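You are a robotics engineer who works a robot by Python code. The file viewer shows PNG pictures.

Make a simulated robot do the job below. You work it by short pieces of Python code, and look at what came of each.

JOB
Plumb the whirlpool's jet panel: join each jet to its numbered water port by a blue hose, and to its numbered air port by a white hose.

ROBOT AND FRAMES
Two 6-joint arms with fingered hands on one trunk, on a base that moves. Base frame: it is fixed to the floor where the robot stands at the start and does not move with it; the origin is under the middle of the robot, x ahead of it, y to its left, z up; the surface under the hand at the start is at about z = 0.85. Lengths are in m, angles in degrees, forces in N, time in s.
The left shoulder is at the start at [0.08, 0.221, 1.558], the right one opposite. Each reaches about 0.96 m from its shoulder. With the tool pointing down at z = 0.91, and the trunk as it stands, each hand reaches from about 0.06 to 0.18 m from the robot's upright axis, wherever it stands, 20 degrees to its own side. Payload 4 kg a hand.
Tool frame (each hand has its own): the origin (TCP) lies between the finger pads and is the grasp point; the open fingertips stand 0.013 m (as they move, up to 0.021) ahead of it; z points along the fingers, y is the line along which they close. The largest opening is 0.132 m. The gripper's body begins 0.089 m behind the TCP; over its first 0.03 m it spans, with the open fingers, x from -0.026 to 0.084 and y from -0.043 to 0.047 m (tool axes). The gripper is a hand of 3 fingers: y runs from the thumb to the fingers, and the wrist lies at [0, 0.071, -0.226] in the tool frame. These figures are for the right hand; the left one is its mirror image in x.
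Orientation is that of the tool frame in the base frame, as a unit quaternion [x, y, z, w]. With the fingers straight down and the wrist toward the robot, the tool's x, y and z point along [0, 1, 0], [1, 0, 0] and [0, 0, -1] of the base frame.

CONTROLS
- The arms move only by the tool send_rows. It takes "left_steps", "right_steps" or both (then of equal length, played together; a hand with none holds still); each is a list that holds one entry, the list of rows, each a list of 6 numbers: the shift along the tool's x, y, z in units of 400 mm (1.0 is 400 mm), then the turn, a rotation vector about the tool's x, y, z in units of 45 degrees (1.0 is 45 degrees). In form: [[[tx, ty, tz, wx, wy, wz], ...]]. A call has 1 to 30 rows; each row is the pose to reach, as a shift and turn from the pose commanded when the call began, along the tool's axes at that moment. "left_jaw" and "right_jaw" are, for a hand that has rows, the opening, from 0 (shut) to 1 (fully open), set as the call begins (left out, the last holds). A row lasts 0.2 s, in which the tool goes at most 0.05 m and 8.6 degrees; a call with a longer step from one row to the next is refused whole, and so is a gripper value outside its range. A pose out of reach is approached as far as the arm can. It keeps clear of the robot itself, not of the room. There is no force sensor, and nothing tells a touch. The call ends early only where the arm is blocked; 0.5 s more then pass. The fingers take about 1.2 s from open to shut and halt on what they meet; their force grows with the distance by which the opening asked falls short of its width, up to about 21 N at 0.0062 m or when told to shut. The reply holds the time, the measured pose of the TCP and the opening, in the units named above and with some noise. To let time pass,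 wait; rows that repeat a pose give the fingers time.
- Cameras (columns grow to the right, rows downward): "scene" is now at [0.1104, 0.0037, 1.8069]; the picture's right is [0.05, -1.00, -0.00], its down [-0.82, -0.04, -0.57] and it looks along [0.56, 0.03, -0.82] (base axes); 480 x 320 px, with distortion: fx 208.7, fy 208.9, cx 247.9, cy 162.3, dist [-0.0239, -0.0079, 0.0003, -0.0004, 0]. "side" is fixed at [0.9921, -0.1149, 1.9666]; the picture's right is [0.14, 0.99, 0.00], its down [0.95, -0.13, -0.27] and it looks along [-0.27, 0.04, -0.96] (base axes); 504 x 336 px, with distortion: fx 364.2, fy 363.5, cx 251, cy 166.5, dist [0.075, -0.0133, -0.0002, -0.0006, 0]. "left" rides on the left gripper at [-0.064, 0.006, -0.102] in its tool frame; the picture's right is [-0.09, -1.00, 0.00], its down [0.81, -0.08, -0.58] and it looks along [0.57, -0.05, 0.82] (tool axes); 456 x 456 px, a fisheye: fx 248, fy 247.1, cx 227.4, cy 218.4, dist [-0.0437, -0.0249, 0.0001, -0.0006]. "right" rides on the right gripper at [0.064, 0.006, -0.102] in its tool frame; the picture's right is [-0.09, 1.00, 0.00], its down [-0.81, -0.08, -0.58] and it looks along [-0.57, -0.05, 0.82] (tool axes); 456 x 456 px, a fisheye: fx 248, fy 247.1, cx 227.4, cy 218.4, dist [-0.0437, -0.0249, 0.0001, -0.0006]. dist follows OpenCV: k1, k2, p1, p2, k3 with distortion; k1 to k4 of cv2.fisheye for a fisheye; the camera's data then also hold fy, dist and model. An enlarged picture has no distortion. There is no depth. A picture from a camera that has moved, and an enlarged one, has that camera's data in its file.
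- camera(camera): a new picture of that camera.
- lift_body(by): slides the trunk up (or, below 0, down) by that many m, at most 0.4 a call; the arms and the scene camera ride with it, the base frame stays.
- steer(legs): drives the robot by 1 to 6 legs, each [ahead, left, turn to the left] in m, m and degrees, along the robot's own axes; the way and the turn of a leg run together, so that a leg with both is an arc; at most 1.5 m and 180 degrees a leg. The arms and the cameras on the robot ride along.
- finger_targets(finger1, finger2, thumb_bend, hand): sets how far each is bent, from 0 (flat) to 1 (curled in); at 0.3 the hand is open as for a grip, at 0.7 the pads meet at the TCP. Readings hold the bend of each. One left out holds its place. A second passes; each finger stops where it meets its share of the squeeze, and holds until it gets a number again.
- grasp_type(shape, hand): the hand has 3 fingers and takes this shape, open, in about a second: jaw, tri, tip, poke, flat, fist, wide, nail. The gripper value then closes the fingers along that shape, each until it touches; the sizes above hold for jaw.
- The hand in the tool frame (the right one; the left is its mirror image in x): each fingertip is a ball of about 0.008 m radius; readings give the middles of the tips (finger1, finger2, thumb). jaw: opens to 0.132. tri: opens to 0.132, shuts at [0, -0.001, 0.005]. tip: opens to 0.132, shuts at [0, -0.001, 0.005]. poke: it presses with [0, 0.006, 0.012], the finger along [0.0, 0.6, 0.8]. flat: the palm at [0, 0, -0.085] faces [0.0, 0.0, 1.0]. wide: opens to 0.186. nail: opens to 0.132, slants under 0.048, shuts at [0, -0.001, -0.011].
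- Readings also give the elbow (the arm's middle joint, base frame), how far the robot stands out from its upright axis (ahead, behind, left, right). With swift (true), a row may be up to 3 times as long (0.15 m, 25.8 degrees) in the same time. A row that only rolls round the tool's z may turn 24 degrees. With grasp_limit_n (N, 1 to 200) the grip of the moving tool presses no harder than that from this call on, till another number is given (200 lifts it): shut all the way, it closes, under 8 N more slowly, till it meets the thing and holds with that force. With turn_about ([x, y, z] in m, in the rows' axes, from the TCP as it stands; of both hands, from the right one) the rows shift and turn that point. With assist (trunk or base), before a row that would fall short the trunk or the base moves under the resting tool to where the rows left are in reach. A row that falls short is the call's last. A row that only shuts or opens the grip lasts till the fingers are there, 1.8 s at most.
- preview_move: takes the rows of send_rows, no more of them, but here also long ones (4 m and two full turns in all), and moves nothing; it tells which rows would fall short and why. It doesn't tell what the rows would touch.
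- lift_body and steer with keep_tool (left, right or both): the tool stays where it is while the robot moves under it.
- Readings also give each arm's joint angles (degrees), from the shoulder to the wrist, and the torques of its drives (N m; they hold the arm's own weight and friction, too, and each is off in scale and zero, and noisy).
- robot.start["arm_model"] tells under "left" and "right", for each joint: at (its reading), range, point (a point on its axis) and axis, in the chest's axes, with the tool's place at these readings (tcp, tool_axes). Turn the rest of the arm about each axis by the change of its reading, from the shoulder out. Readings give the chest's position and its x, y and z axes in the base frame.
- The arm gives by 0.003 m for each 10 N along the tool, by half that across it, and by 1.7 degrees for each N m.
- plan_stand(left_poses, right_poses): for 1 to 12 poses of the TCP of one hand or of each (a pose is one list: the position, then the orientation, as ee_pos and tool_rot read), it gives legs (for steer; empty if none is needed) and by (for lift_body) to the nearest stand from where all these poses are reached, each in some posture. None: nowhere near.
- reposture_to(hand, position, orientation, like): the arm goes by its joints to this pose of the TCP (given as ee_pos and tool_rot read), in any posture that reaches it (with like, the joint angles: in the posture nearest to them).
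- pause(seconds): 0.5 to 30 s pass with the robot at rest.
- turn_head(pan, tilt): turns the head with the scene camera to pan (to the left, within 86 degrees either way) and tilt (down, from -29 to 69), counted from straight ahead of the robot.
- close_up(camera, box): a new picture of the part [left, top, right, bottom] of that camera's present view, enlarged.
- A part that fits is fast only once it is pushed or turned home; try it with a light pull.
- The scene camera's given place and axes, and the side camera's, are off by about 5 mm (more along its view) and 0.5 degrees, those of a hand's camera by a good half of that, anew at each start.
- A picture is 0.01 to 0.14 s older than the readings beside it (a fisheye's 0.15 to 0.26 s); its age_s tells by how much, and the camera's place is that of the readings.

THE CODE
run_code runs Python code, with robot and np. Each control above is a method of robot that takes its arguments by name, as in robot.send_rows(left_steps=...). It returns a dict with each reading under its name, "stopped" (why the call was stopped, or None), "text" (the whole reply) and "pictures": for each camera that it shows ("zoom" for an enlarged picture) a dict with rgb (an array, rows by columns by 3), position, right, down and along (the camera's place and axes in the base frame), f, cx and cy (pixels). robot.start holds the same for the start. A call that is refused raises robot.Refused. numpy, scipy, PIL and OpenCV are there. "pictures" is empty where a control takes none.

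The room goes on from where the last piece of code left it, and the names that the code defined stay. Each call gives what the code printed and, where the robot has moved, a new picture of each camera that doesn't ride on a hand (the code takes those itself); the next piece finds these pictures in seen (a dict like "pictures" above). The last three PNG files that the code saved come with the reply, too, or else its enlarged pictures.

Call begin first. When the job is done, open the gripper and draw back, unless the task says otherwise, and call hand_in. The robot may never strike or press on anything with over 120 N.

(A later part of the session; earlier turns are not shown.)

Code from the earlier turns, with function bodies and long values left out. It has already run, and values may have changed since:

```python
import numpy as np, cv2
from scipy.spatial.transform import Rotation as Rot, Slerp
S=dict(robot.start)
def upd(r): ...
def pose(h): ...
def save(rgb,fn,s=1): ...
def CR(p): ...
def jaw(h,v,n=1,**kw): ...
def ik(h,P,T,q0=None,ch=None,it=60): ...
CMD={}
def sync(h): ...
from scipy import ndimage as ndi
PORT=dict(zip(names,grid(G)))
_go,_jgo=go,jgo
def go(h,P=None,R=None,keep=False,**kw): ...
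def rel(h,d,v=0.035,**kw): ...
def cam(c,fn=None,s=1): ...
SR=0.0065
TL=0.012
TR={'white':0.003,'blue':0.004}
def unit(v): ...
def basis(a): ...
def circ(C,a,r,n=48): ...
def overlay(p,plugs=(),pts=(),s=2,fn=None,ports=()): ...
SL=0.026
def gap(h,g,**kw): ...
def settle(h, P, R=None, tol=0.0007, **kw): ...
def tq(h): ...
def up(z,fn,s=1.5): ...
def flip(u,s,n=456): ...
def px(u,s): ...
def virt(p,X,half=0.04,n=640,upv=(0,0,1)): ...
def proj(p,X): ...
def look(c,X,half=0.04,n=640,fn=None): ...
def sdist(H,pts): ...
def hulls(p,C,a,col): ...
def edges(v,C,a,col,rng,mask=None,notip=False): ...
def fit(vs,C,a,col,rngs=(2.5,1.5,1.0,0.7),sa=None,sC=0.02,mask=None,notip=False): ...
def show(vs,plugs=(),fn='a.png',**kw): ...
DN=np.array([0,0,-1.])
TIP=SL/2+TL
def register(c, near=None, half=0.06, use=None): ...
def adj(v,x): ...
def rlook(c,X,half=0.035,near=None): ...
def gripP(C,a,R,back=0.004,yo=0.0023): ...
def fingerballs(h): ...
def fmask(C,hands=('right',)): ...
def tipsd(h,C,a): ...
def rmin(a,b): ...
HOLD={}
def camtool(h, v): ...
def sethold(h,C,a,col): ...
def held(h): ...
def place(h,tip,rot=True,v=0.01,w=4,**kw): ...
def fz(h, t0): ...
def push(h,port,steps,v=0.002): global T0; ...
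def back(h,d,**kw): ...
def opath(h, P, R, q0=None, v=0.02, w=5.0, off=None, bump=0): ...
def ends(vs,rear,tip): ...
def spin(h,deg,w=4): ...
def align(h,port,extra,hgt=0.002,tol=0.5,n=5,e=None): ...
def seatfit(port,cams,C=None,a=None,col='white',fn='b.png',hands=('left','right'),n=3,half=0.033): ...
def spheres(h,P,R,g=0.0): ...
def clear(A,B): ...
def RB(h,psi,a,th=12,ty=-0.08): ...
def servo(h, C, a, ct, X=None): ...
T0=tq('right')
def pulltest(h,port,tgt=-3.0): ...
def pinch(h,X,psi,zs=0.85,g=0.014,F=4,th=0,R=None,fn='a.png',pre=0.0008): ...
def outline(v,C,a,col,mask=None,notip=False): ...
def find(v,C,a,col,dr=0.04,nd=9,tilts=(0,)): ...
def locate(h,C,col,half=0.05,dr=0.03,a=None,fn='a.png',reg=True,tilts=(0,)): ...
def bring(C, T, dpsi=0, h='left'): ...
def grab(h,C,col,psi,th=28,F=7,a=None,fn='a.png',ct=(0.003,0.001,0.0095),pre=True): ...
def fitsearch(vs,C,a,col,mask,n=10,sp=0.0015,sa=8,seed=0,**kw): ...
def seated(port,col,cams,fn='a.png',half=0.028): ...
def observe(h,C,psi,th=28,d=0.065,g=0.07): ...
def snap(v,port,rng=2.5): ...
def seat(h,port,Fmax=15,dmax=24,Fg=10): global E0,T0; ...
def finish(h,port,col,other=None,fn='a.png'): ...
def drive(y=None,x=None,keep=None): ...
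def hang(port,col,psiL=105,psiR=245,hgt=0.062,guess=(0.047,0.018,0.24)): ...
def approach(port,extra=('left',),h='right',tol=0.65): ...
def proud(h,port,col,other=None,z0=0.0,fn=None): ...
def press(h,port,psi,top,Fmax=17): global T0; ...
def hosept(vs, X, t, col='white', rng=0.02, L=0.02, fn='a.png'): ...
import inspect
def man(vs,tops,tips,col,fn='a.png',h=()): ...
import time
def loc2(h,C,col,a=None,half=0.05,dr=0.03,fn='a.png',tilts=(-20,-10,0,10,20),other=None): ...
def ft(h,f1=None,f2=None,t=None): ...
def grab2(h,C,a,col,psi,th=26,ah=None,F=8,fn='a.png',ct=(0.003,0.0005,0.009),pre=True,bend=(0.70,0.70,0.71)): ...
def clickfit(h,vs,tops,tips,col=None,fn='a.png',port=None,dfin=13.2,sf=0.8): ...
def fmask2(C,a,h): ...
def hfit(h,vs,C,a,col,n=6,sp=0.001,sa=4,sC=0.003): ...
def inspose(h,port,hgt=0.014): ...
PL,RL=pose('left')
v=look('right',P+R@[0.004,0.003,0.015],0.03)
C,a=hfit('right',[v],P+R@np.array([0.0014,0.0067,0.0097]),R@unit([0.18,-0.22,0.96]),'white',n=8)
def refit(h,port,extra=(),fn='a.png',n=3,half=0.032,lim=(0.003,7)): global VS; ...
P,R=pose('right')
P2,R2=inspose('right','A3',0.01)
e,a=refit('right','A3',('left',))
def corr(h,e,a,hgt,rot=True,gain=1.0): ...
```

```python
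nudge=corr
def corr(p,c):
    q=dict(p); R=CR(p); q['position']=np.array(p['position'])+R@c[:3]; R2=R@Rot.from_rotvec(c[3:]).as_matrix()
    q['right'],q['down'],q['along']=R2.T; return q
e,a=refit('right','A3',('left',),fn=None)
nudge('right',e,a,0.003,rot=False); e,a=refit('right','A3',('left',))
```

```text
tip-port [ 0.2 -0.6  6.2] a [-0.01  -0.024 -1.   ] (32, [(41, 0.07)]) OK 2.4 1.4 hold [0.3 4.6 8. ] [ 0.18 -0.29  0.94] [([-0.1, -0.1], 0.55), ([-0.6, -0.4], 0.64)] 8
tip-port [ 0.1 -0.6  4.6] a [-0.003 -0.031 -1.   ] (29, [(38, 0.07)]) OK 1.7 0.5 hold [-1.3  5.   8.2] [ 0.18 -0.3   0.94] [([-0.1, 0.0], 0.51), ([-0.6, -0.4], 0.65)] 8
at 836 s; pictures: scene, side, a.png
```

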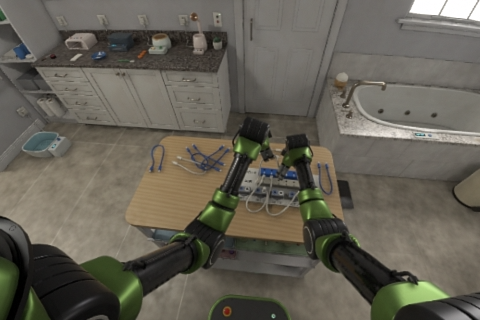

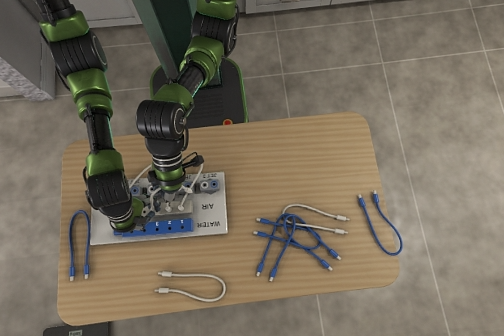

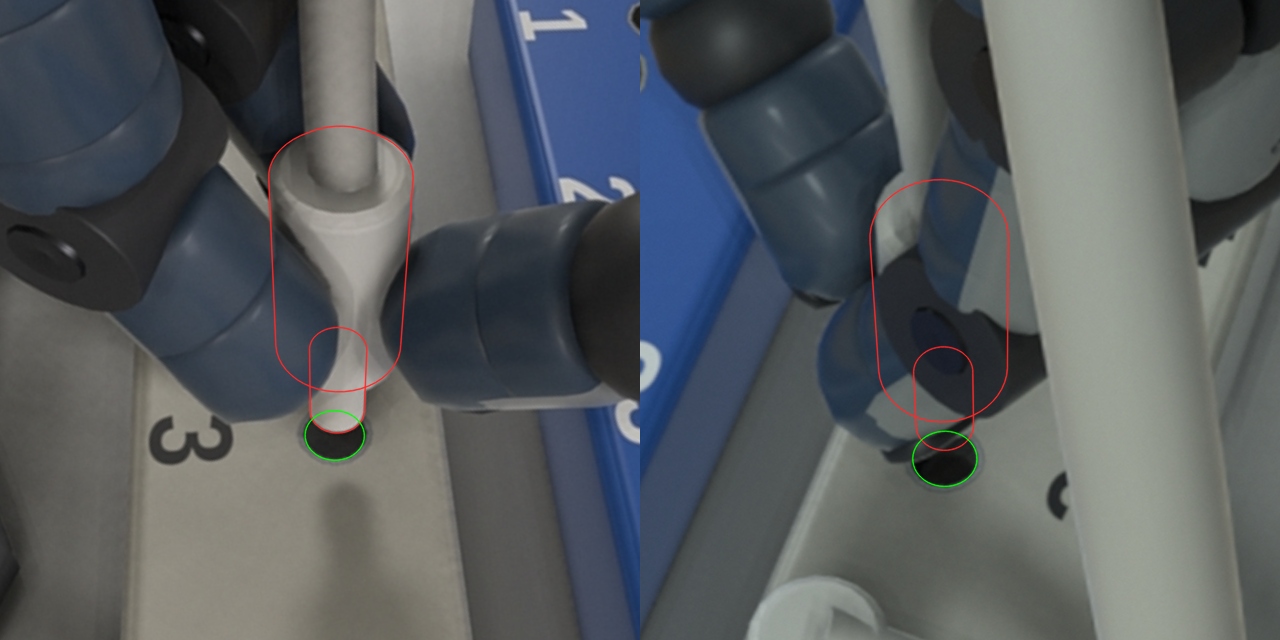

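```python
def seat2(h,port,e,Fmax=16,dmax=23):
    global T0
    rel(h,[-e[0]/1000*0.7,-e[1]/1000*0.7,-(e[2]-1.0)/1000],v=0.002); d=-1.0
    T0=tq(h); log=[]
    while d<dmax:
        s=2 if d<12 else 1.5
        rel(h,[0,0,-s/1000],v=0.002); d+=s
        F=fz(h,T0); log.append((round(d),float(F[2])))
        if d<4.5 and F[2]>5.5: print('MISSED?',log); return False
        if d>16 and F[2]>Fmax: break
    print('push',log,F,(np.array(S[h+'_fingertips'])*1000).round(1).tolist()); return True
ok=seat2('right','A3',e)
seated('A3','white',('right','left'))
```

```text
push [(1, 0.5), (3, 0.8), (5, -3.1), (7, -2.8), (9, -2.7), (11, -2.3), (13, -4.7), (14, -4.3), (16, -0.8), (18, 3.0), (19, 3.0), (20, 6.8), (22, 8.3), (24, 10.7)] [-0.7 -2.5 10.7] [[11.8, 7.4, 3.8], [-12.4, 7.3, 6.3], [0.2, -5.5, 1.9]]
at 851 s; pictures: scene, side, a.png
```

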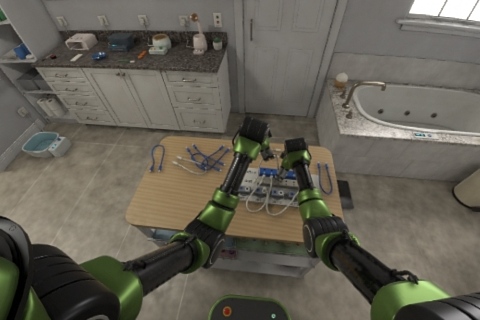

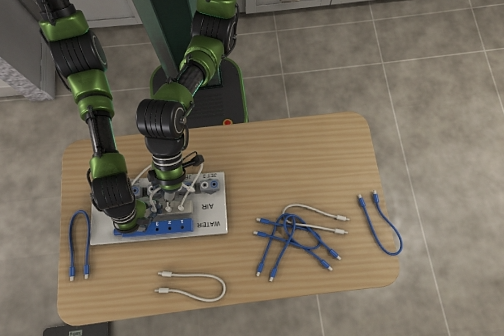

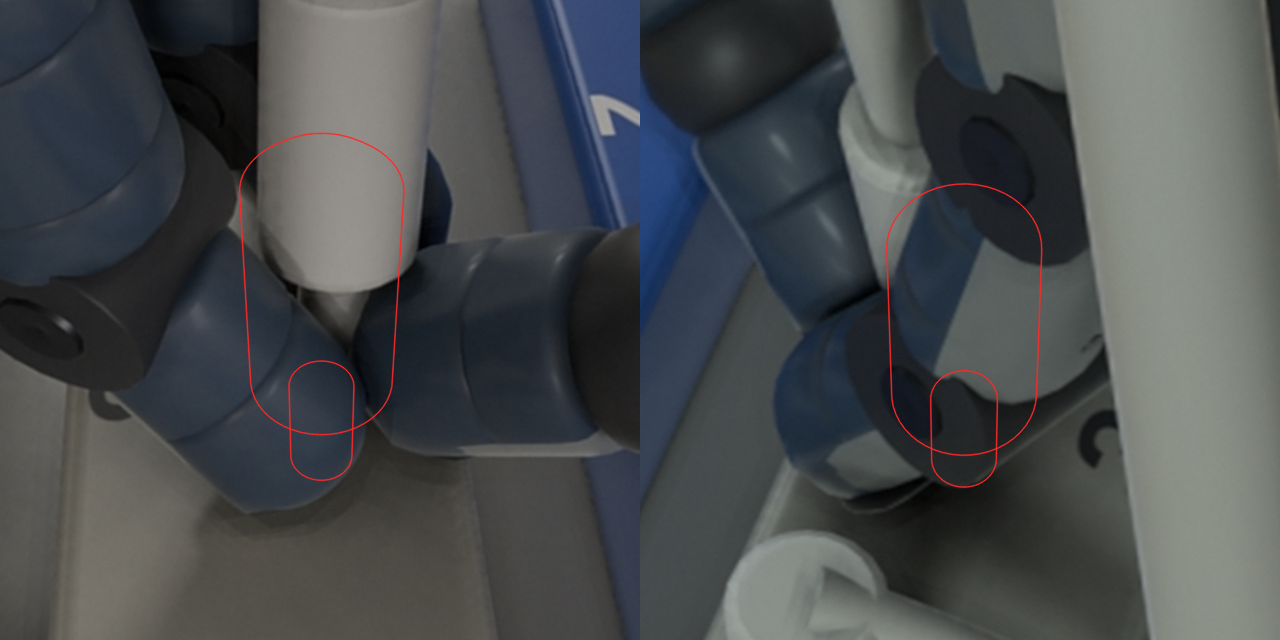

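```python
rel('right',[0,0,0.02],v=0.005)
gap('right',0.04,grasp_limit_n=10); jaw('right',0.04/0.132,n=3); back('right',[0.03,0,-0.005],v=0.008)
T=np.array([0.797,-0.372,0.957])
observe('right',T,245,d=0.07,g=0.07)
go('left',np.array([0.7701,-0.3322,1.1034]),RL,v=0.008); upd(robot.pause(seconds=2))
C,a=loc2('right',T,'white',None,0.05,0.03)
save(np.hstack([cam('left')['rgb'],cam('right')['rgb']]),'c.png')
```

```text
found 0.67 [ 0.7849 -0.3631  0.9485] [ 0.125 -0.058 -0.991] [(95, 0.01)]
at 865 s; pictures: scene, side, a.png, c.png
```

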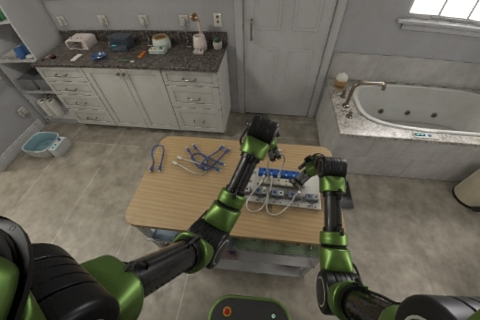

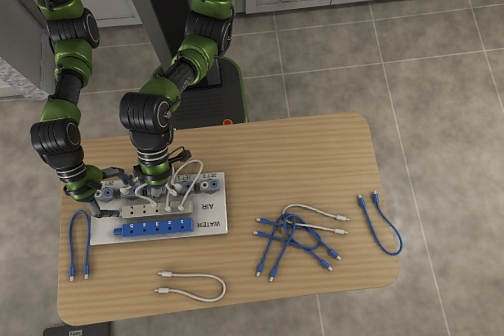

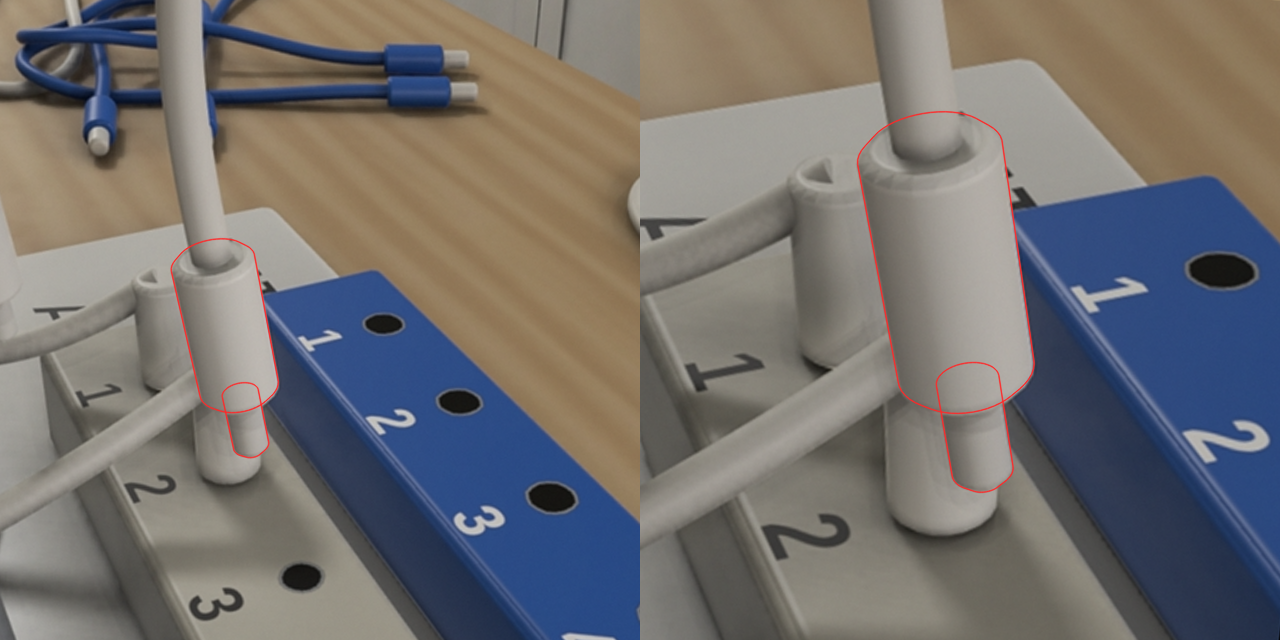

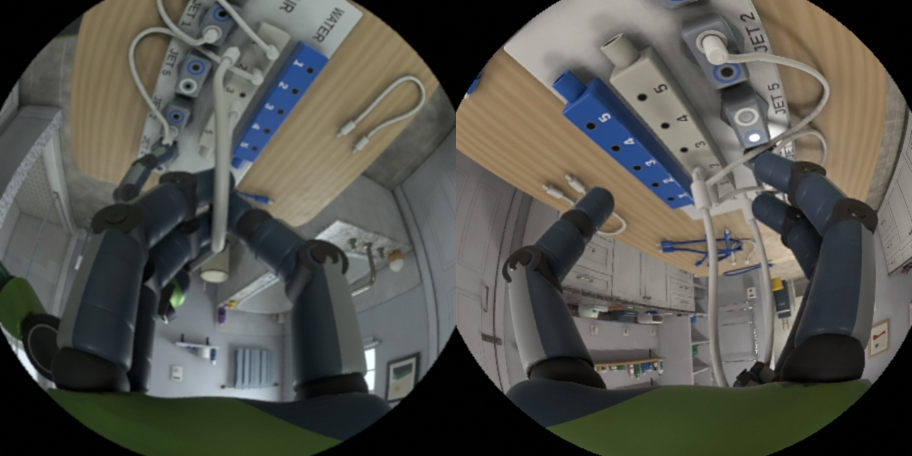

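```python
def toolfit(h,col,c=None,b=None,n=6,sa=4,sp=0.001,sC=0.002):
    # in-hand pose from the hand's own camera, in the tool frame
    s=1 if h=='right' else -1
    P,R=pose(h); v=look(h,P+R@np.array([s*0.004,0.003,0.015]),0.03)
    Pc,Rc=camtool(h,v) if False else (P,R)
    C,a=P+R@c,R@unit(b)
    for i in range(2): C,a,q=fitsearch([v],C,a,col,fmask2(C,a,h),n=n if i==0 else 1,sp=sp,sa=sa,sC=sC,rngs=(2,1.2,0.7))
    HOLD[h]=(R.T@(C-P),R.T@a,col); print('hold',(HOLD[h][0]*1000).round(1),HOLD[h][1].round(3),q,tipsd(h,C,a)); return v,C,a
def grab2(h,C,a,col,psi,th=26,ah=None,F=7,fn='a.png',ct=(0.0035,0.001,0.0095),pre=True):
    ah=DN if ah is None else ah; s=1 if h=='right' else -1
    Rg=RB(h,psi,ah,th,0.0); ct=np.array(ct)*[s,1,1]; o='left' if h=='right' else 'right'
    cl=clear(spheres(h,C-Rg@ct,Rg,0.034),spheres(o,*pose(o),S[o+'_finger_gap'])); print('clear',round(cl,3))
    assert cl>0.006
    gap(h,0.034,grasp_limit_n=10)
    if pre:
        go(h,C-Rg@ct+Rg@np.array([s*0.026,0,-0.008]),Rg,v=0.02)
        C,a=loc2(h,C,col,a,0.035,0.012,fn=None,tilts=(-5,0,5))
    go(h,C-Rg@ct,Rg,v=0.008); upd(robot.pause(seconds=0.5))
    for i in range(3):
        v=look(h,C+a*0.006,0.03); C,a,q=fit([v],C,a,col,sa=4,mask=fmask(C,(h,)),rngs=(3,2,1,0.7)); P,R=pose(h); d=C-(P+R@ct)
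        print('grip err',(R.T@d*1000).round(1),(R.T@a).round(2),q)
        if np.linalg.norm(d)<0.0016 or i==2: break
        rel(h,d*0.8,v=0.005)
    im0=overlay(v,[(C,a,col)],s=1)
    jaw(h,0,n=8,grasp_limit_n=F); upd(robot.pause(seconds=1.5)); T=np.array(S[h+'_fingertips']); print((T*1000).round(1).tolist())
    sync(h); v,C,a=toolfit(h,col,np.array([s*0.002,T[2,1]+0.0125,0.009]),[s*0.24,-0.14,0.96])
    save(np.hstack([im0,overlay(v,[(C,a,col)],s=1)]),fn)
T=np.array([0.797,-0.372,0.955]); bring(C,T); C,a=loc2('right',T,'white',a,0.04,0.02,fn=None)
grab2('right',C,a,'white',245)
```

```text
found 0.89 [ 0.7964 -0.3726  0.956 ] [ 0.124 -0.046 -0.991] [(96, 0.0)]
clear 0.025
found 0.84 [ 0.7994 -0.3709  0.9552] [ 0.123 -0.047 -0.991] [(96, 0.0)]
grip err [-0.4 -0.1 -3.4] [ 0.42 -0.13  0.9 ] [(89, 0.01)]
grip err [1.6 0.3 0.8] [ 0.42 -0.13  0.9 ] [(88, 0.01)]
grip err [ 1.5 -0.4 -3. ] [ 0.42 -0.13  0.9 ] [(86, 0.01)]
[[11.6, 11.2, 4.6], [-11.9, 6.3, 5.5], [0.3, -11.1, 4.1]]
hold [2.9 1.4 6.5] [ 0.288 -0.162  0.944] (44, [(49, 0.0)]) (array([13.2, 14.4, 12.9]), array([-0.9, -6. , -1. ]))
at 878 s; pictures: scene, side, a.png
```

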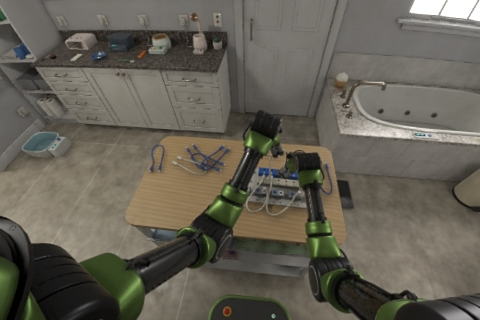

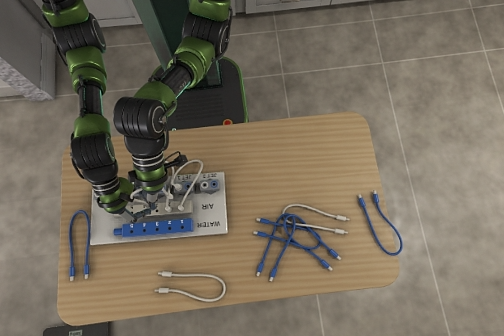

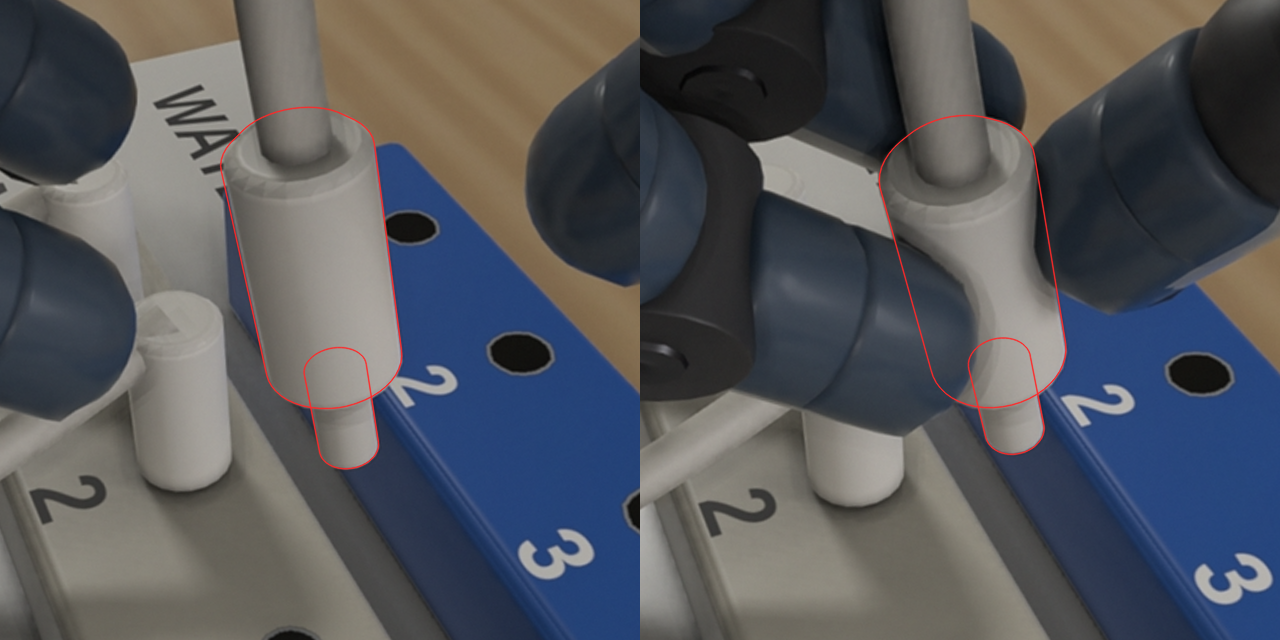

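```python
def toolfit(h,col,c=None,b=None,n=6,sa=4,sp=0.001,sC=0.002,lim=None):
    s=1 if h=='right' else -1
    if c is None: c,b,_=HOLD[h]
    P,R=pose(h); v=look(h,P+R@(c+unit(b)*0.006),0.03); P,R=pose(h)
    C0,a0=C,a=P+R@c,R@unit(b)
    for i in range(2): C,a,q=fitsearch([v],C,a,col,fmask2(C,a,h),n=n if i==0 else 1,sp=sp,sa=sa,sC=sC,rngs=(2,1.2,0.7) if lim is None else (1.5,1,0.7))
    dC=np.linalg.norm(C-C0); da=np.degrees(np.arccos(min(1,a@a0))); ok=lim is None or (dC<lim[0] and da<lim[1])
    if ok: HOLD[h]=(R.T@(C-P),R.T@a,col)
    print('  hold','' if ok else 'REJ',(R.T@(C-P)*1000).round(1),(R.T@a).round(2),q,tipsd(h,C,a)[0]); return v,C,a
def refit(h,port,extra=(),fn='a.png',half=0.032,tool=True):
    global VS
    col=HOLD[h][2]
    if tool: toolfit(h,col,n=2,sa=1.5,sp=0.0005,sC=0.0015,lim=(0.003,7))
    c,b,_=HOLD[h]; C0,a0,_=held(h); X=C0+a0*0.008
    vr=snap(rlook(h,X,half),port)
    x,u=register(h,X); P,R=pose(h); p=S['_p'] if False else cam(h); P,R=pose(h)
    Rr=Rot.from_rotvec(x[3:]); Pt=p['position']+x[:3]+Rr.apply(P-p['position']); Rt=Rr.as_matrix()@R
    # rigid: carry the in-hand pose over from the camera of the registered view
    Rc=CR(p); ct_=Rc.T@(P+R@c-p['position']); at_=Rc.T@(R@b)
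    C2,a2=Pt+Rt@c,Rt@b
    C2,a2,q2=fit([vr],C2,a2,col,mask=fmask2(C2,a2,h),sa=0.5,sC=0.0007,rngs=(1.5,1.0,0.7))
    VS=[vr]+[snap(rlook(o,X,half),port) for o in extra]
    e=(C2+a2*TIP-PORT[port])*1000
    print('tip-port',e.round(1),'a',a2.round(3),q2,[w['snap'] for w in VS],len(u))
    if fn: show(VS,[(C2,a2,col)],fn,ports=[port])
    return e,a2
def approach(port,extra=('left',),h='right'):
    o='left' if h=='right' else 'right'
    P2,R2=inspose(h,port,0.0); cl=clear(spheres(h,P2,R2,0.005),spheres(o,*pose(o),S[o+'_finger_gap'])); print('clear',round(cl,3)); assert cl>0.006
    place(h,PORT[port]+[0,0,0.013],v=0.008); e,a=refit(h,port,(),fn=None)
    assert np.hypot(*e[:2])<6
    nudge(h,e,a,0.006); e,a=refit(h,port,(),fn=None)
    for i in range(2):
        assert np.hypot(*e[:2])<4
        nudge(h,e,a,0.004,rot=False,gain=0.8); e,a=refit(h,port,extra,tool=False)
        if np.hypot(*e[:2])<0.8: break
    return e,a
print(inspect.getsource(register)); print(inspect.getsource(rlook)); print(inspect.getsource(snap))
PL,RL=pose('left'); go('left',PL+[0.005,0.028,-0.015],RL,v=0.008)
e,a=approach('A3')
```

```text
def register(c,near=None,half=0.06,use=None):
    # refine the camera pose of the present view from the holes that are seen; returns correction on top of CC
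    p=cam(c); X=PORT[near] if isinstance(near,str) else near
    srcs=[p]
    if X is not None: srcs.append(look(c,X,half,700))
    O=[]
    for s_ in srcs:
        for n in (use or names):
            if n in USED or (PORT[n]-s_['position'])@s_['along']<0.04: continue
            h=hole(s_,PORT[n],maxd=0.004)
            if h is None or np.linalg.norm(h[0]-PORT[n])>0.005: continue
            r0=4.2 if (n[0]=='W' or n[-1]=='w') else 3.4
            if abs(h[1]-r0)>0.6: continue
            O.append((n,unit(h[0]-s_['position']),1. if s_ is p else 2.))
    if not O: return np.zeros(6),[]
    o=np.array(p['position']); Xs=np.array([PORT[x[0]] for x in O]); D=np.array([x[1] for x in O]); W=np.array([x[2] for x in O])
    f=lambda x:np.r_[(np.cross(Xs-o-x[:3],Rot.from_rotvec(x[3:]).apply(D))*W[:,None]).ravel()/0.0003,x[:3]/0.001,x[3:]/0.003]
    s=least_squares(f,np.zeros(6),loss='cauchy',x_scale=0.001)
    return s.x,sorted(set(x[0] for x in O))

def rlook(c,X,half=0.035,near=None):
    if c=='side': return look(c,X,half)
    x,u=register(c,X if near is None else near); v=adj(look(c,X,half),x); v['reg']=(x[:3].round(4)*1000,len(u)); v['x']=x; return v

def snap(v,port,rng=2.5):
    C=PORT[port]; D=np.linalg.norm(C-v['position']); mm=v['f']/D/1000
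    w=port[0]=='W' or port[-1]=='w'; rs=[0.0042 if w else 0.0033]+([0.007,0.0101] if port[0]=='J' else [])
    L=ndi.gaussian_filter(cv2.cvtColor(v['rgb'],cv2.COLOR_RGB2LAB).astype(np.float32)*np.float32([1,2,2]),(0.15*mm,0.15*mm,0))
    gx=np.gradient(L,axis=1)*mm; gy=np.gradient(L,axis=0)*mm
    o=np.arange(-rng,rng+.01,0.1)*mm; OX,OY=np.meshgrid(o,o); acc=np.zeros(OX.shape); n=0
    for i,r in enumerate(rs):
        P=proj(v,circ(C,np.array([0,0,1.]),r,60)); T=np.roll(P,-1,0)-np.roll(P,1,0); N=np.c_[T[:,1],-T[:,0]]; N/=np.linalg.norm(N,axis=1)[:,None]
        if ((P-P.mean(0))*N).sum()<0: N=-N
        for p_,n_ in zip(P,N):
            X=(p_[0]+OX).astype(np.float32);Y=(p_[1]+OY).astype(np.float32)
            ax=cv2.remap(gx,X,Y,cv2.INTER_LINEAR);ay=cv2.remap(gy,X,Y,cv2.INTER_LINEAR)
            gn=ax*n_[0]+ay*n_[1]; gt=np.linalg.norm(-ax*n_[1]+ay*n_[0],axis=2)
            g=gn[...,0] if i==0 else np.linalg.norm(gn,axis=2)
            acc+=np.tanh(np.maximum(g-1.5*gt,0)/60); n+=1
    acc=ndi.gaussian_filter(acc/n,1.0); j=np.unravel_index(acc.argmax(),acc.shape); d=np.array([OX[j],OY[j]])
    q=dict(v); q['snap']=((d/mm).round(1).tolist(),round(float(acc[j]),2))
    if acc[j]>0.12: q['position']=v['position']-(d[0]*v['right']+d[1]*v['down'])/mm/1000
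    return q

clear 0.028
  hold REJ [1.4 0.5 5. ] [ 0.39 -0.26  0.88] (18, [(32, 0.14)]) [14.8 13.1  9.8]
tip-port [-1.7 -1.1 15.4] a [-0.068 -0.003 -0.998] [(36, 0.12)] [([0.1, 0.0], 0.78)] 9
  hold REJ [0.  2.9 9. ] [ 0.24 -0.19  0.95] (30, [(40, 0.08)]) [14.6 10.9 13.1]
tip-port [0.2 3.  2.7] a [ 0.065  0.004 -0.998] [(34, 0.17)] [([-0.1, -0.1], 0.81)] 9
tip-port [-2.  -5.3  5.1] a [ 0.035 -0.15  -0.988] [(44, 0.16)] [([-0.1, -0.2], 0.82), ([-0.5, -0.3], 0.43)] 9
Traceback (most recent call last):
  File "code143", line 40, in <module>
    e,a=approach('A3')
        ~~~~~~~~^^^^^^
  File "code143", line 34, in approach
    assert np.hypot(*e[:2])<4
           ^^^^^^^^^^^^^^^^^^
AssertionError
at 888 s; pictures: scene, side, a.png
```

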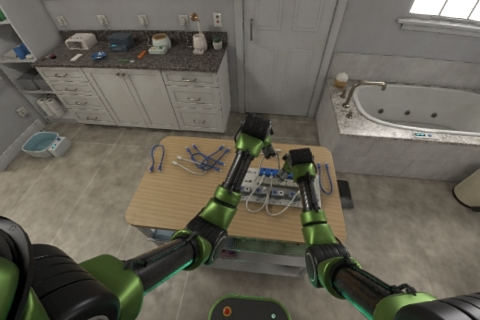

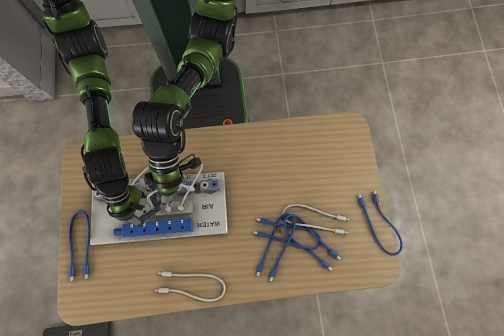

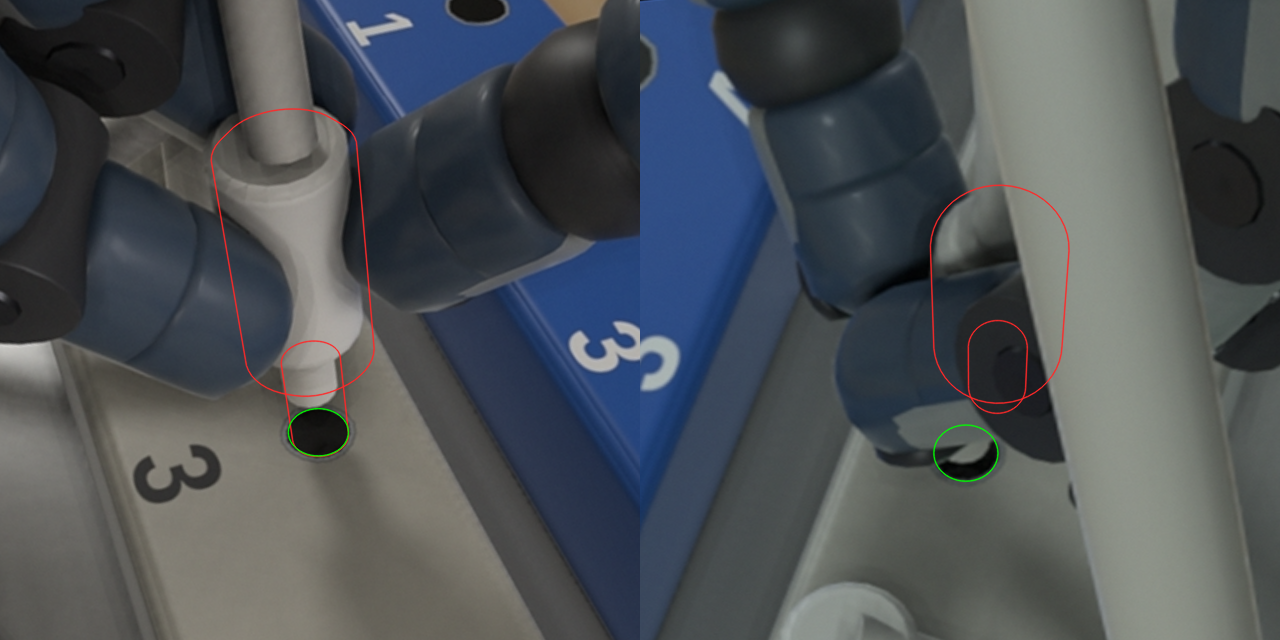

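```python
def edges(v,C,a,col,rng,mask=None,notip=False):
    H=hulls(v,C,a,col); mm=v['f']/np.linalg.norm(C-v['position'])/1000
    pts=[];ns=[];part=[]
    for i,h in enumerate(H):
        if i==1 and notip: continue
        hh=np.vstack([h,h[:1]]); s=np.r_[0,np.cumsum(np.linalg.norm(np.diff(hh,axis=0),axis=1))]
        t=np.arange(0,s[-1],(0.8 if i==0 else 0.55)*mm); P=np.c_[np.interp(t,s,hh[:,0]),np.interp(t,s,hh[:,1])]
        T=np.roll(P,-1,0)-np.roll(P,1,0); N=np.c_[T[:,1],-T[:,0]]; N/=np.linalg.norm(N,axis=1)[:,None]
        if ((P-P.mean(0))*N).sum()<0: N=-N
        k=sdist([H[1-i]],P)>0.7*mm
        k&=np.linalg.norm(P-proj(v,C-a*SL/2),axis=1)>4.2*mm
        if mask is not None: k&=mask(v,P)
        pts.append(P[k]);ns.append(N[k]);part+=[i]*int(k.sum())
    P=np.vstack(pts);N=np.vstack(ns);part=np.array(part)
    if len(P)==0: return P,np.zeros(0),mm
    if 'lab' not in v: v['lab']=ndi.gaussian_filter(cv2.cvtColor(v['rgb'],cv2.COLOR_RGB2LAB).astype(np.float32)*np.float32([1,2,2]),(0.15*mm,0.15*mm,0))
    o=np.arange(-rng-0.5,rng+0.51,0.1)*mm; Q=(P[:,None]+o[None,:,None]*N[:,None]).astype(np.float32)
    I=cv2.remap(v['lab'],Q[...,0],Q[...,1],cv2.INTER_LINEAR,borderMode=cv2.BORDER_REPLICATE)
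    g=np.linalg.norm(I[:,8:-2]-I[:,2:-8],axis=2); In=I[:,:-10]; o=o[5:-5]
    Li=In[...,0]; bi=(In[...,2]-256)/2
    wh=(Li>58)&(bi>-5)&(bi<14); bl=bi<-15
    g=g*np.where(((part==0)&(col=='blue'))[:,None],bl,wh)
    sc=np.minimum(g,40+0.15*g)*np.exp(-0.5*(o/(rng*mm))**2); j=sc.argmax(1); gm=g[np.arange(len(j)),j]
    k=(gm>5)&(j>0)&(j<len(o)-1)
    return (P+o[j][:,None]*N)[k],np.minimum(gm[k]/20,1),mm
v,C,a=toolfit('right','white',n=10,sa=5,sp=0.0015); print(S['right_fingertips'])
e,a=refit('right','A3',('left',),tool=False)
L=cv2.cvtColor(v['rgb'],cv2.COLOR_RGB2LAB); print([L[y,x].tolist() for x,y in((320,250),(320,400),(180,300),(450,220),(560,400))])
```

```text
hold  [-6.4  2.9 18.7] [ 0.75 -0.22  0.63] (31, [(51, 0.12)]) [23.8  6.6 20. ]
[[0.0123, 0.0102, 0.0053], [-0.0119, 0.0063, 0.0055], [0.0001, -0.0091, 0.004]]
tip-port [-1.3 -2.8 -0.3] a [-0.103 -0.512 -0.853] [(51, 0.19)] [([-0.1, -0.2], 0.79), ([-0.5, -0.3], 0.43)] 9
[[170, 129, 131], [161, 129, 132], [79, 127, 120], [37, 127, 121], [54, 131, 111]]
at 888 s; pictures: a.png
```

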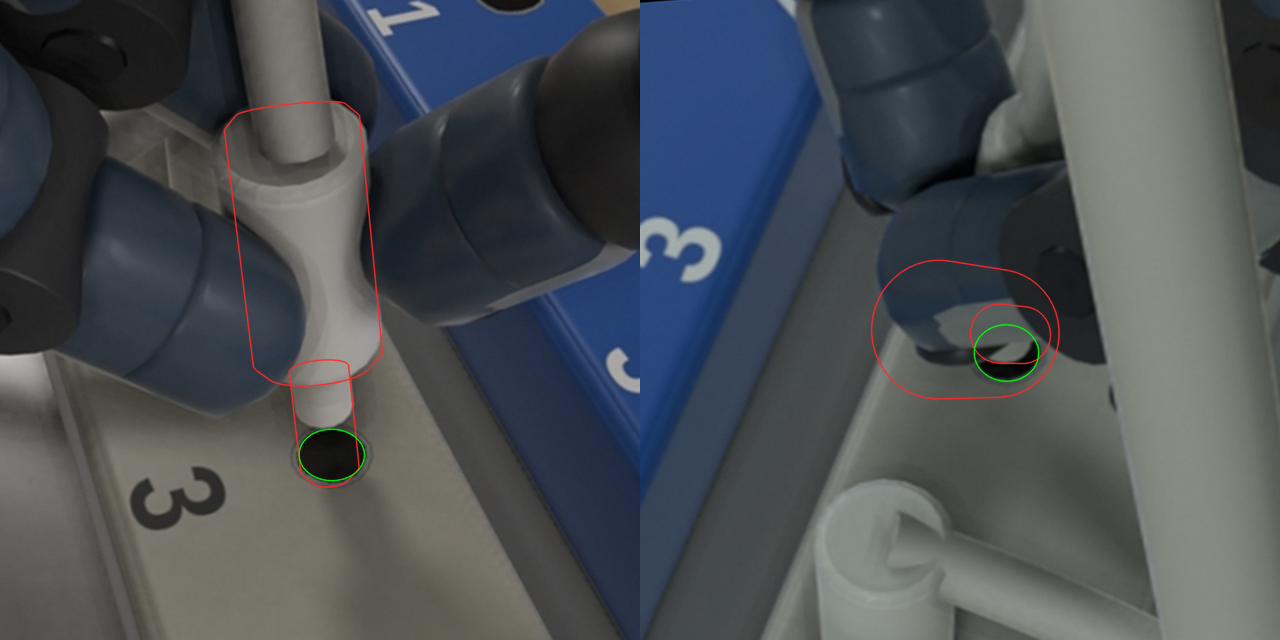

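```python
def prep(v,C,hands):
    D=np.linalg.norm(C-v['position']); mm=v['f']/D/1000; n=len(v['rgb'])
    Lab=cv2.cvtColor(v['rgb'],cv2.COLOR_RGB2LAB).astype(np.float32)*np.float32([1,2,2]); o={'mm':mm}
    for key,s in(('c',0.45),('f',0.18)):
        L=ndi.gaussian_filter(Lab,(s*mm,s*mm,0)); o[key]=(np.gradient(L,axis=1)*mm*s*2.5,np.gradient(L,axis=0)*mm*s*2.5)
    Li=L[...,0]; bi=(L[...,2]-256)/2
    o['white']=((Li>55)&(bi>-5)&(bi<14)); o['blue']=bi<-14
    M=np.zeros((n,n),np.uint8)
    for h in hands:
        for X,r in fingerballs(h):
            d=np.linalg.norm(X-v['position'])
            if d<D+0.006: cv2.circle(M,tuple(int(t) for t in proj(v,X)),int((r+0.0003)*v['f']/d),1,-1)
    o['M']=M>0; return o
def silh(v,C,a,col,notip=False):
    # C,a: (N,3) -> outline points (N,K,2), outward normals, part id
    o=np.array(v['position']); w=unit_(C-o); e1=unit_(np.cross(a,w)); e2=np.cross(e1,a)   # e2: away from the camera, across the axis
    P=[];Nn=[];part=[]; r2=TR[col]; sg=np.sign((a*w).sum(1))[:,None]; sg[sg==0]=1
    def add(t,r,ph,pid,da=0):
        rad=np.cos(ph)*e1+np.sin(ph)*e2*sg; P.append(C+a*t+r*rad); Nn.append(rad+a*da); part.append(pid)
    for s in(0,np.pi):
        for t in np.linspace(-SL/2+0.002,SL/2-0.002,9): add(t,SR,s,2 if t<-0.009 else 0)
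        if not notip:
            for t in np.linspace(SL/2+0.0055,SL/2+TL-0.0015,4): add(t,r2,s,1)
    for ph in (15,30,45,58): 
        for q in(ph,180-ph): add(-SL/2+0.0006,SR-0.0004,np.radians(q),2,-0.3)
    for ph in (18,36,54):
        for q in(ph,180-ph): add(SL/2-0.0006,SR-0.0004,-np.radians(q),0,0.3)
    if not notip:
        for q in np.linspace(15,165,9): add(SL/2+TL-0.0006,r2-0.0004,-np.radians(q),1,0.3)
    P=np.stack(P,1); Nn=np.stack(Nn,1); Rv=np.stack([v['right'],v['down'],v['along']],1)
    def pj(X): Y=(X-o)@Rv; return Y[...,:2]/Y[...,2:]*v['f']+[v['cx'],v['cy']]
    U=pj(P); T=np.cross(a[:,None],Nn); side=np.abs((Nn*a[:,None]).sum(2))<1e-6
    T=np.where(side[...,None],a[:,None],T); t2=pj(P+T*1e-4)-U; N2=unit_(np.stack([t2[...,1],-t2[...,0]],-1)); N2*=np.sign((N2*(pj(P+Nn*1e-4)-U)).sum(2))[...,None]
    return U,N2,np.array(part)
def unit_(x): return x/np.maximum(np.linalg.norm(x,axis=-1,keepdims=True),1e-12)
def vscore(v,pp,C,a,col,key,own,notip=False):
    U,N,part=silh(v,C,a,col,notip); n=len(v['rgb']); ins=(U>=0).all(2)&(U<n-1).all(2); Uf=np.clip(U,0,n-1).astype(np.float32)
    gx=cv2.remap(pp[key][0],Uf[...,0],Uf[...,1],cv2.INTER_LINEAR); gy=cv2.remap(pp[key][1],Uf[...,0],Uf[...,1],cv2.INTER_LINEAR)
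    gn=np.linalg.norm(gx*N[...,:1]+gy*N[...,1:],axis=2); gt=np.linalg.norm(-gx*N[...,1:]+gy*N[...,:1],axis=2)
    e=np.tanh(np.maximum(gn-1.2*gt,0)/22)
    I=np.clip(np.round(U-N*pp['mm']*(1.0 if key=='c' else 0.7)),0,n-1).astype(int); Ui=np.round(Uf).astype(int)
    ok=np.where((part!=1)[None],pp[col][I[...,1],I[...,0]],pp['white'][I[...,1],I[...,0]])
    vis=ins&(~pp['M'][Ui[...,1],Ui[...,0]]|((part==2)[None]&own))
    return ((np.where(ok,e,-0.5)-0.25)*vis).sum(1)
def cem(vs,C,a,col,hands=(),grip=None,sC=0.002,sa=6,N=500,it=14,notip=False,seed=0,pw=1.0):
    rs=np.random.RandomState(seed); pps=[prep(v,C,hands) for v in vs]; e1,e2=basis(a); s0=np.r_[[sC]*3,[np.radians(sa)]*2]
    if grip: P,R=pose(grip); T=np.array(S[grip+'_fingertips'])@R.T+P
    def ev(X,key):
        Cs=C+X[:,:3]; As=unit_(a+X[:,3:4]*e1+X[:,4:5]*e2)
        sc=sum(vscore(v,pp,Cs,As,col,key,v.get('name')==grip,notip) for v,pp in zip(vs,pps))-0.5*pw*((X/s0)**2).sum(1)
        if grip: sc=sc-0.5*(((np.linalg.norm(np.cross(T[None]-Cs[:,None],As[:,None]),axis=2)-0.0133)/0.0012)**2).sum(1)
        return sc
    X=rs.randn(4000,5)*s0; X[0]=0; sc=ev(X,'c'); el=X[np.argsort(-sc)[:40]]; f=0.35
    for i in range(it):
        key='c' if i<it//2 else 'f'; k=len(el)
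        X=el[rs.randint(k,size=N)]+(el[rs.randint(k,size=N)]-el[rs.randint(k,size=N)])*0.5*rs.rand(N,1)+rs.randn(N,5)*s0*f*rs.rand(N,1); X=np.vstack([el,X]); sc=ev(X,key); el=X[np.argsort(-sc)[:40]]; f*=0.82
    x=el[:8].mean(0); return C+x[:3],unit(a+x[3]*e1+x[4]*e2),round(float(sc.max()),1)
def toolfit(h,col,c=None,b=None,sa=6,sC=0.002,fn=None):
    if c is None: c,b,_=HOLD[h]
    P,R=pose(h); v=look(h,P+R@(c+unit(b)*0.006),0.03); P,R=pose(h)
    C,a,sc=cem([v],P+R@c,R@unit(b),col,(h,),h,sC,sa)
    C2,a2,q=fit([v],C,a,col,mask=fmask2(C,a,h),sa=1.5,sC=0.001,rngs=(0.6,0.5))
    if np.linalg.norm(C2-C)<0.002 and a2@a>np.cos(np.radians(4)): C,a=C2,a2
    else: q='cem only'
    HOLD[h]=(R.T@(C-P),R.T@a,col); print('  hold',(HOLD[h][0]*1000).round(1),HOLD[h][1].round(2),sc,q,tipsd(h,C,a)[0])
    if fn: show([v],[(C,a,col)],fn)
    return v,C,a
t=time.time(); v,C,a=toolfit('right','white',np.array([0.002,0.002,0.008]),[0.25,-0.15,0.95],fn='a.png'); print(time.time()-t,a)
```

```text
hold [0.7 3.2 6.5] [ 0.23 -0.18  0.96] 11.1 [(40, 0.02)] [13.6 12.2 12.6]
5.531899690628052 [ 0.1095  0.0507 -0.9927]
at 888 s; pictures: a.png
```

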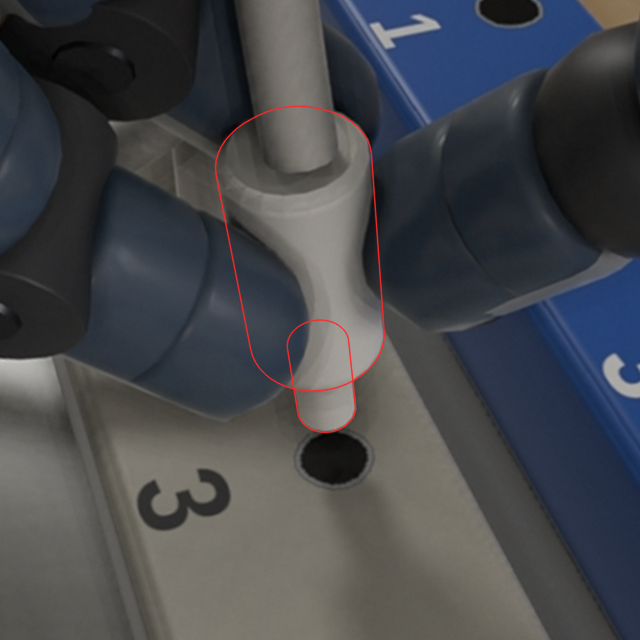

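```python
def refit(h,port,extra=(),fn='a.png',sa=3,sC=0.0015):
    global VS
    col=HOLD[h][2]; C0=held(h)[0]; x,u=register(h,C0)
    v,C,a=toolfit(h,col,sa=sa,sC=sC); vr=snap(adj(v,x),port); Rr=Rot.from_rotvec(x[3:])
    C2=vr['position']+Rr.apply(C-v['position']); a2=Rr.apply(a)
    VS=[vr]+[snap(rlook(o,C2+a2*0.012,0.03),port) for o in extra]
    e=(C2+a2*TIP-PORT[port])*1000
    print('tip-port',e.round(1),'a',a2.round(3),[w['snap'] for w in VS],len(u))
    if fn: show(VS,[(C2,a2,col)],fn,ports=[port])
    return e,a2
def approach(port,extra=('left',),h='right'):
    o='left' if h=='right' else 'right'
    P2,R2=inspose(h,port,0.0); cl=clear(spheres(h,P2,R2,0.005),spheres(o,*pose(o),S[o+'_finger_gap'])); print('clear',round(cl,3)); assert cl>0.006
    place(h,PORT[port]+[0,0,0.011],v=0.008); e,a=refit(h,port,(),fn=None,sa=5,sC=0.002)
    assert np.hypot(*e[:2])<7
    nudge(h,e,a,0.005); e,a=refit(h,port,extra)
    for i in range(2):
        assert np.hypot(*e[:2])<4
        if np.hypot(*e[:2])<0.9: break
        nudge(h,e,a,0.004,rot=False,gain=0.8); e,a=refit(h,port,extra)
    return e,a
e,a=refit('right','A3',(),fn=None)
nudge('right',e,a,0.005); e,a=refit('right','A3',('left',)); print(S['right_fingertips'])
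```

```text
hold [0.6 3.2 6.6] [ 0.23 -0.18  0.96] 12.7 [(41, 0.02)] [13.7 12.1 12.6]
tip-port [-0.1  1.5  5.4] a [ 0.112  0.048 -0.993] [([-0.1, -0.2], 0.81)] 9
  hold [2.4 4.8 8.4] [ 0.24 -0.2   0.95] 11.5 [(47, 0.01)] [11.6 13.1 14.7]
tip-port [1.3 0.4 4.6] a [ 0.014 -0.014 -1.   ] [([-0.2, 0.0], 0.58), ([-0.6, -0.3], 0.49)] 8
[[0.0123, 0.0102, 0.0053], [-0.0119, 0.0063, 0.0055], [0.0001, -0.0091, 0.004]]
at 890 s; pictures: scene, side, a.png
```

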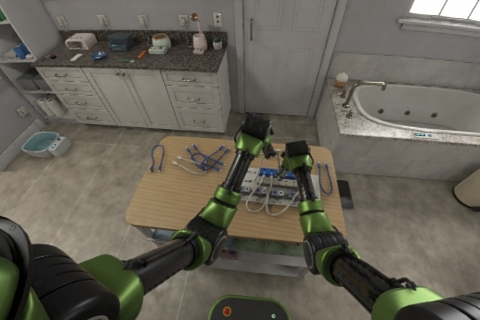

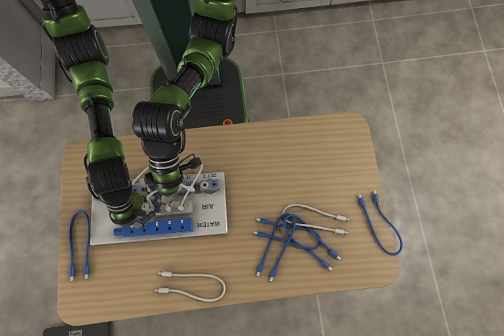

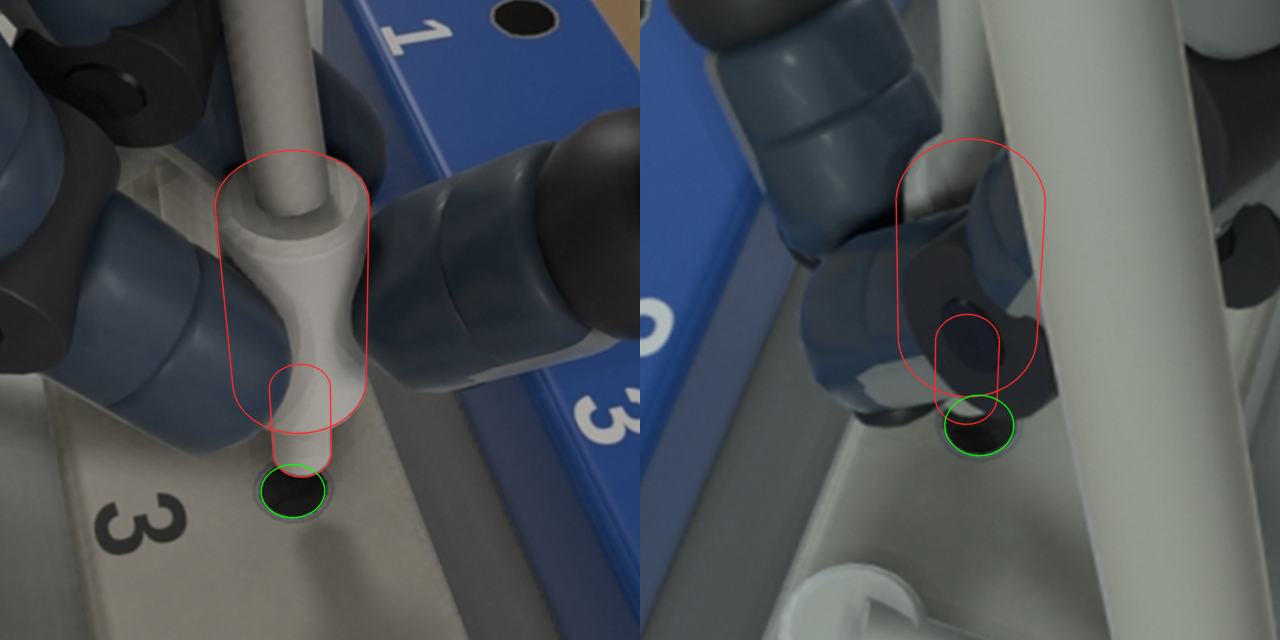

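```python
def seat2(h,port,e,Fmax=15,dmax=21,Fg=9.5):
    global T0
    rel(h,[-e[0]/1000*0.8,-e[1]/1000*0.8,-(e[2]-1.5)/1000],v=0.002); d=-1.5
    T0=tq(h); log=[]; firm=False
    while d<dmax:
        s=2 if d<12 else 1.5
        if d>6 and not firm: jaw(h,0,n=1,grasp_limit_n=Fg); firm=True
        rel(h,[0,0,-s/1000],v=0.002); d+=s
        F=fz(h,T0); log.append((round(d),float(F[2])))
        if d<4.6 and F[2]>5.5: print('MISSED?',log); return False
        if d>16 and F[2]>Fmax: break
    print('push',log,F,(np.array(S[h+'_fingertips'])*1000).round(1).tolist()); return True
ok=seat2('right','A3',e)
seated('A3','white',('right','left'))
```

```text
push [(0, -0.2), (2, 1.7), (4, 2.7), (6, 3.4), (8, 4.8), (10, 6.1), (12, 7.8), (14, 9.3), (16, 10.7), (17, 10.9), (18, 10.5), (20, 11.3), (22, 11.6)] [-3.  -0.2 11.6] [[12.4, 10.4, 4.0], [-11.3, 5.3, 4.7], [0.2, -6.9, 2.3]]
at 899 s; pictures: scene, side, a.png
```

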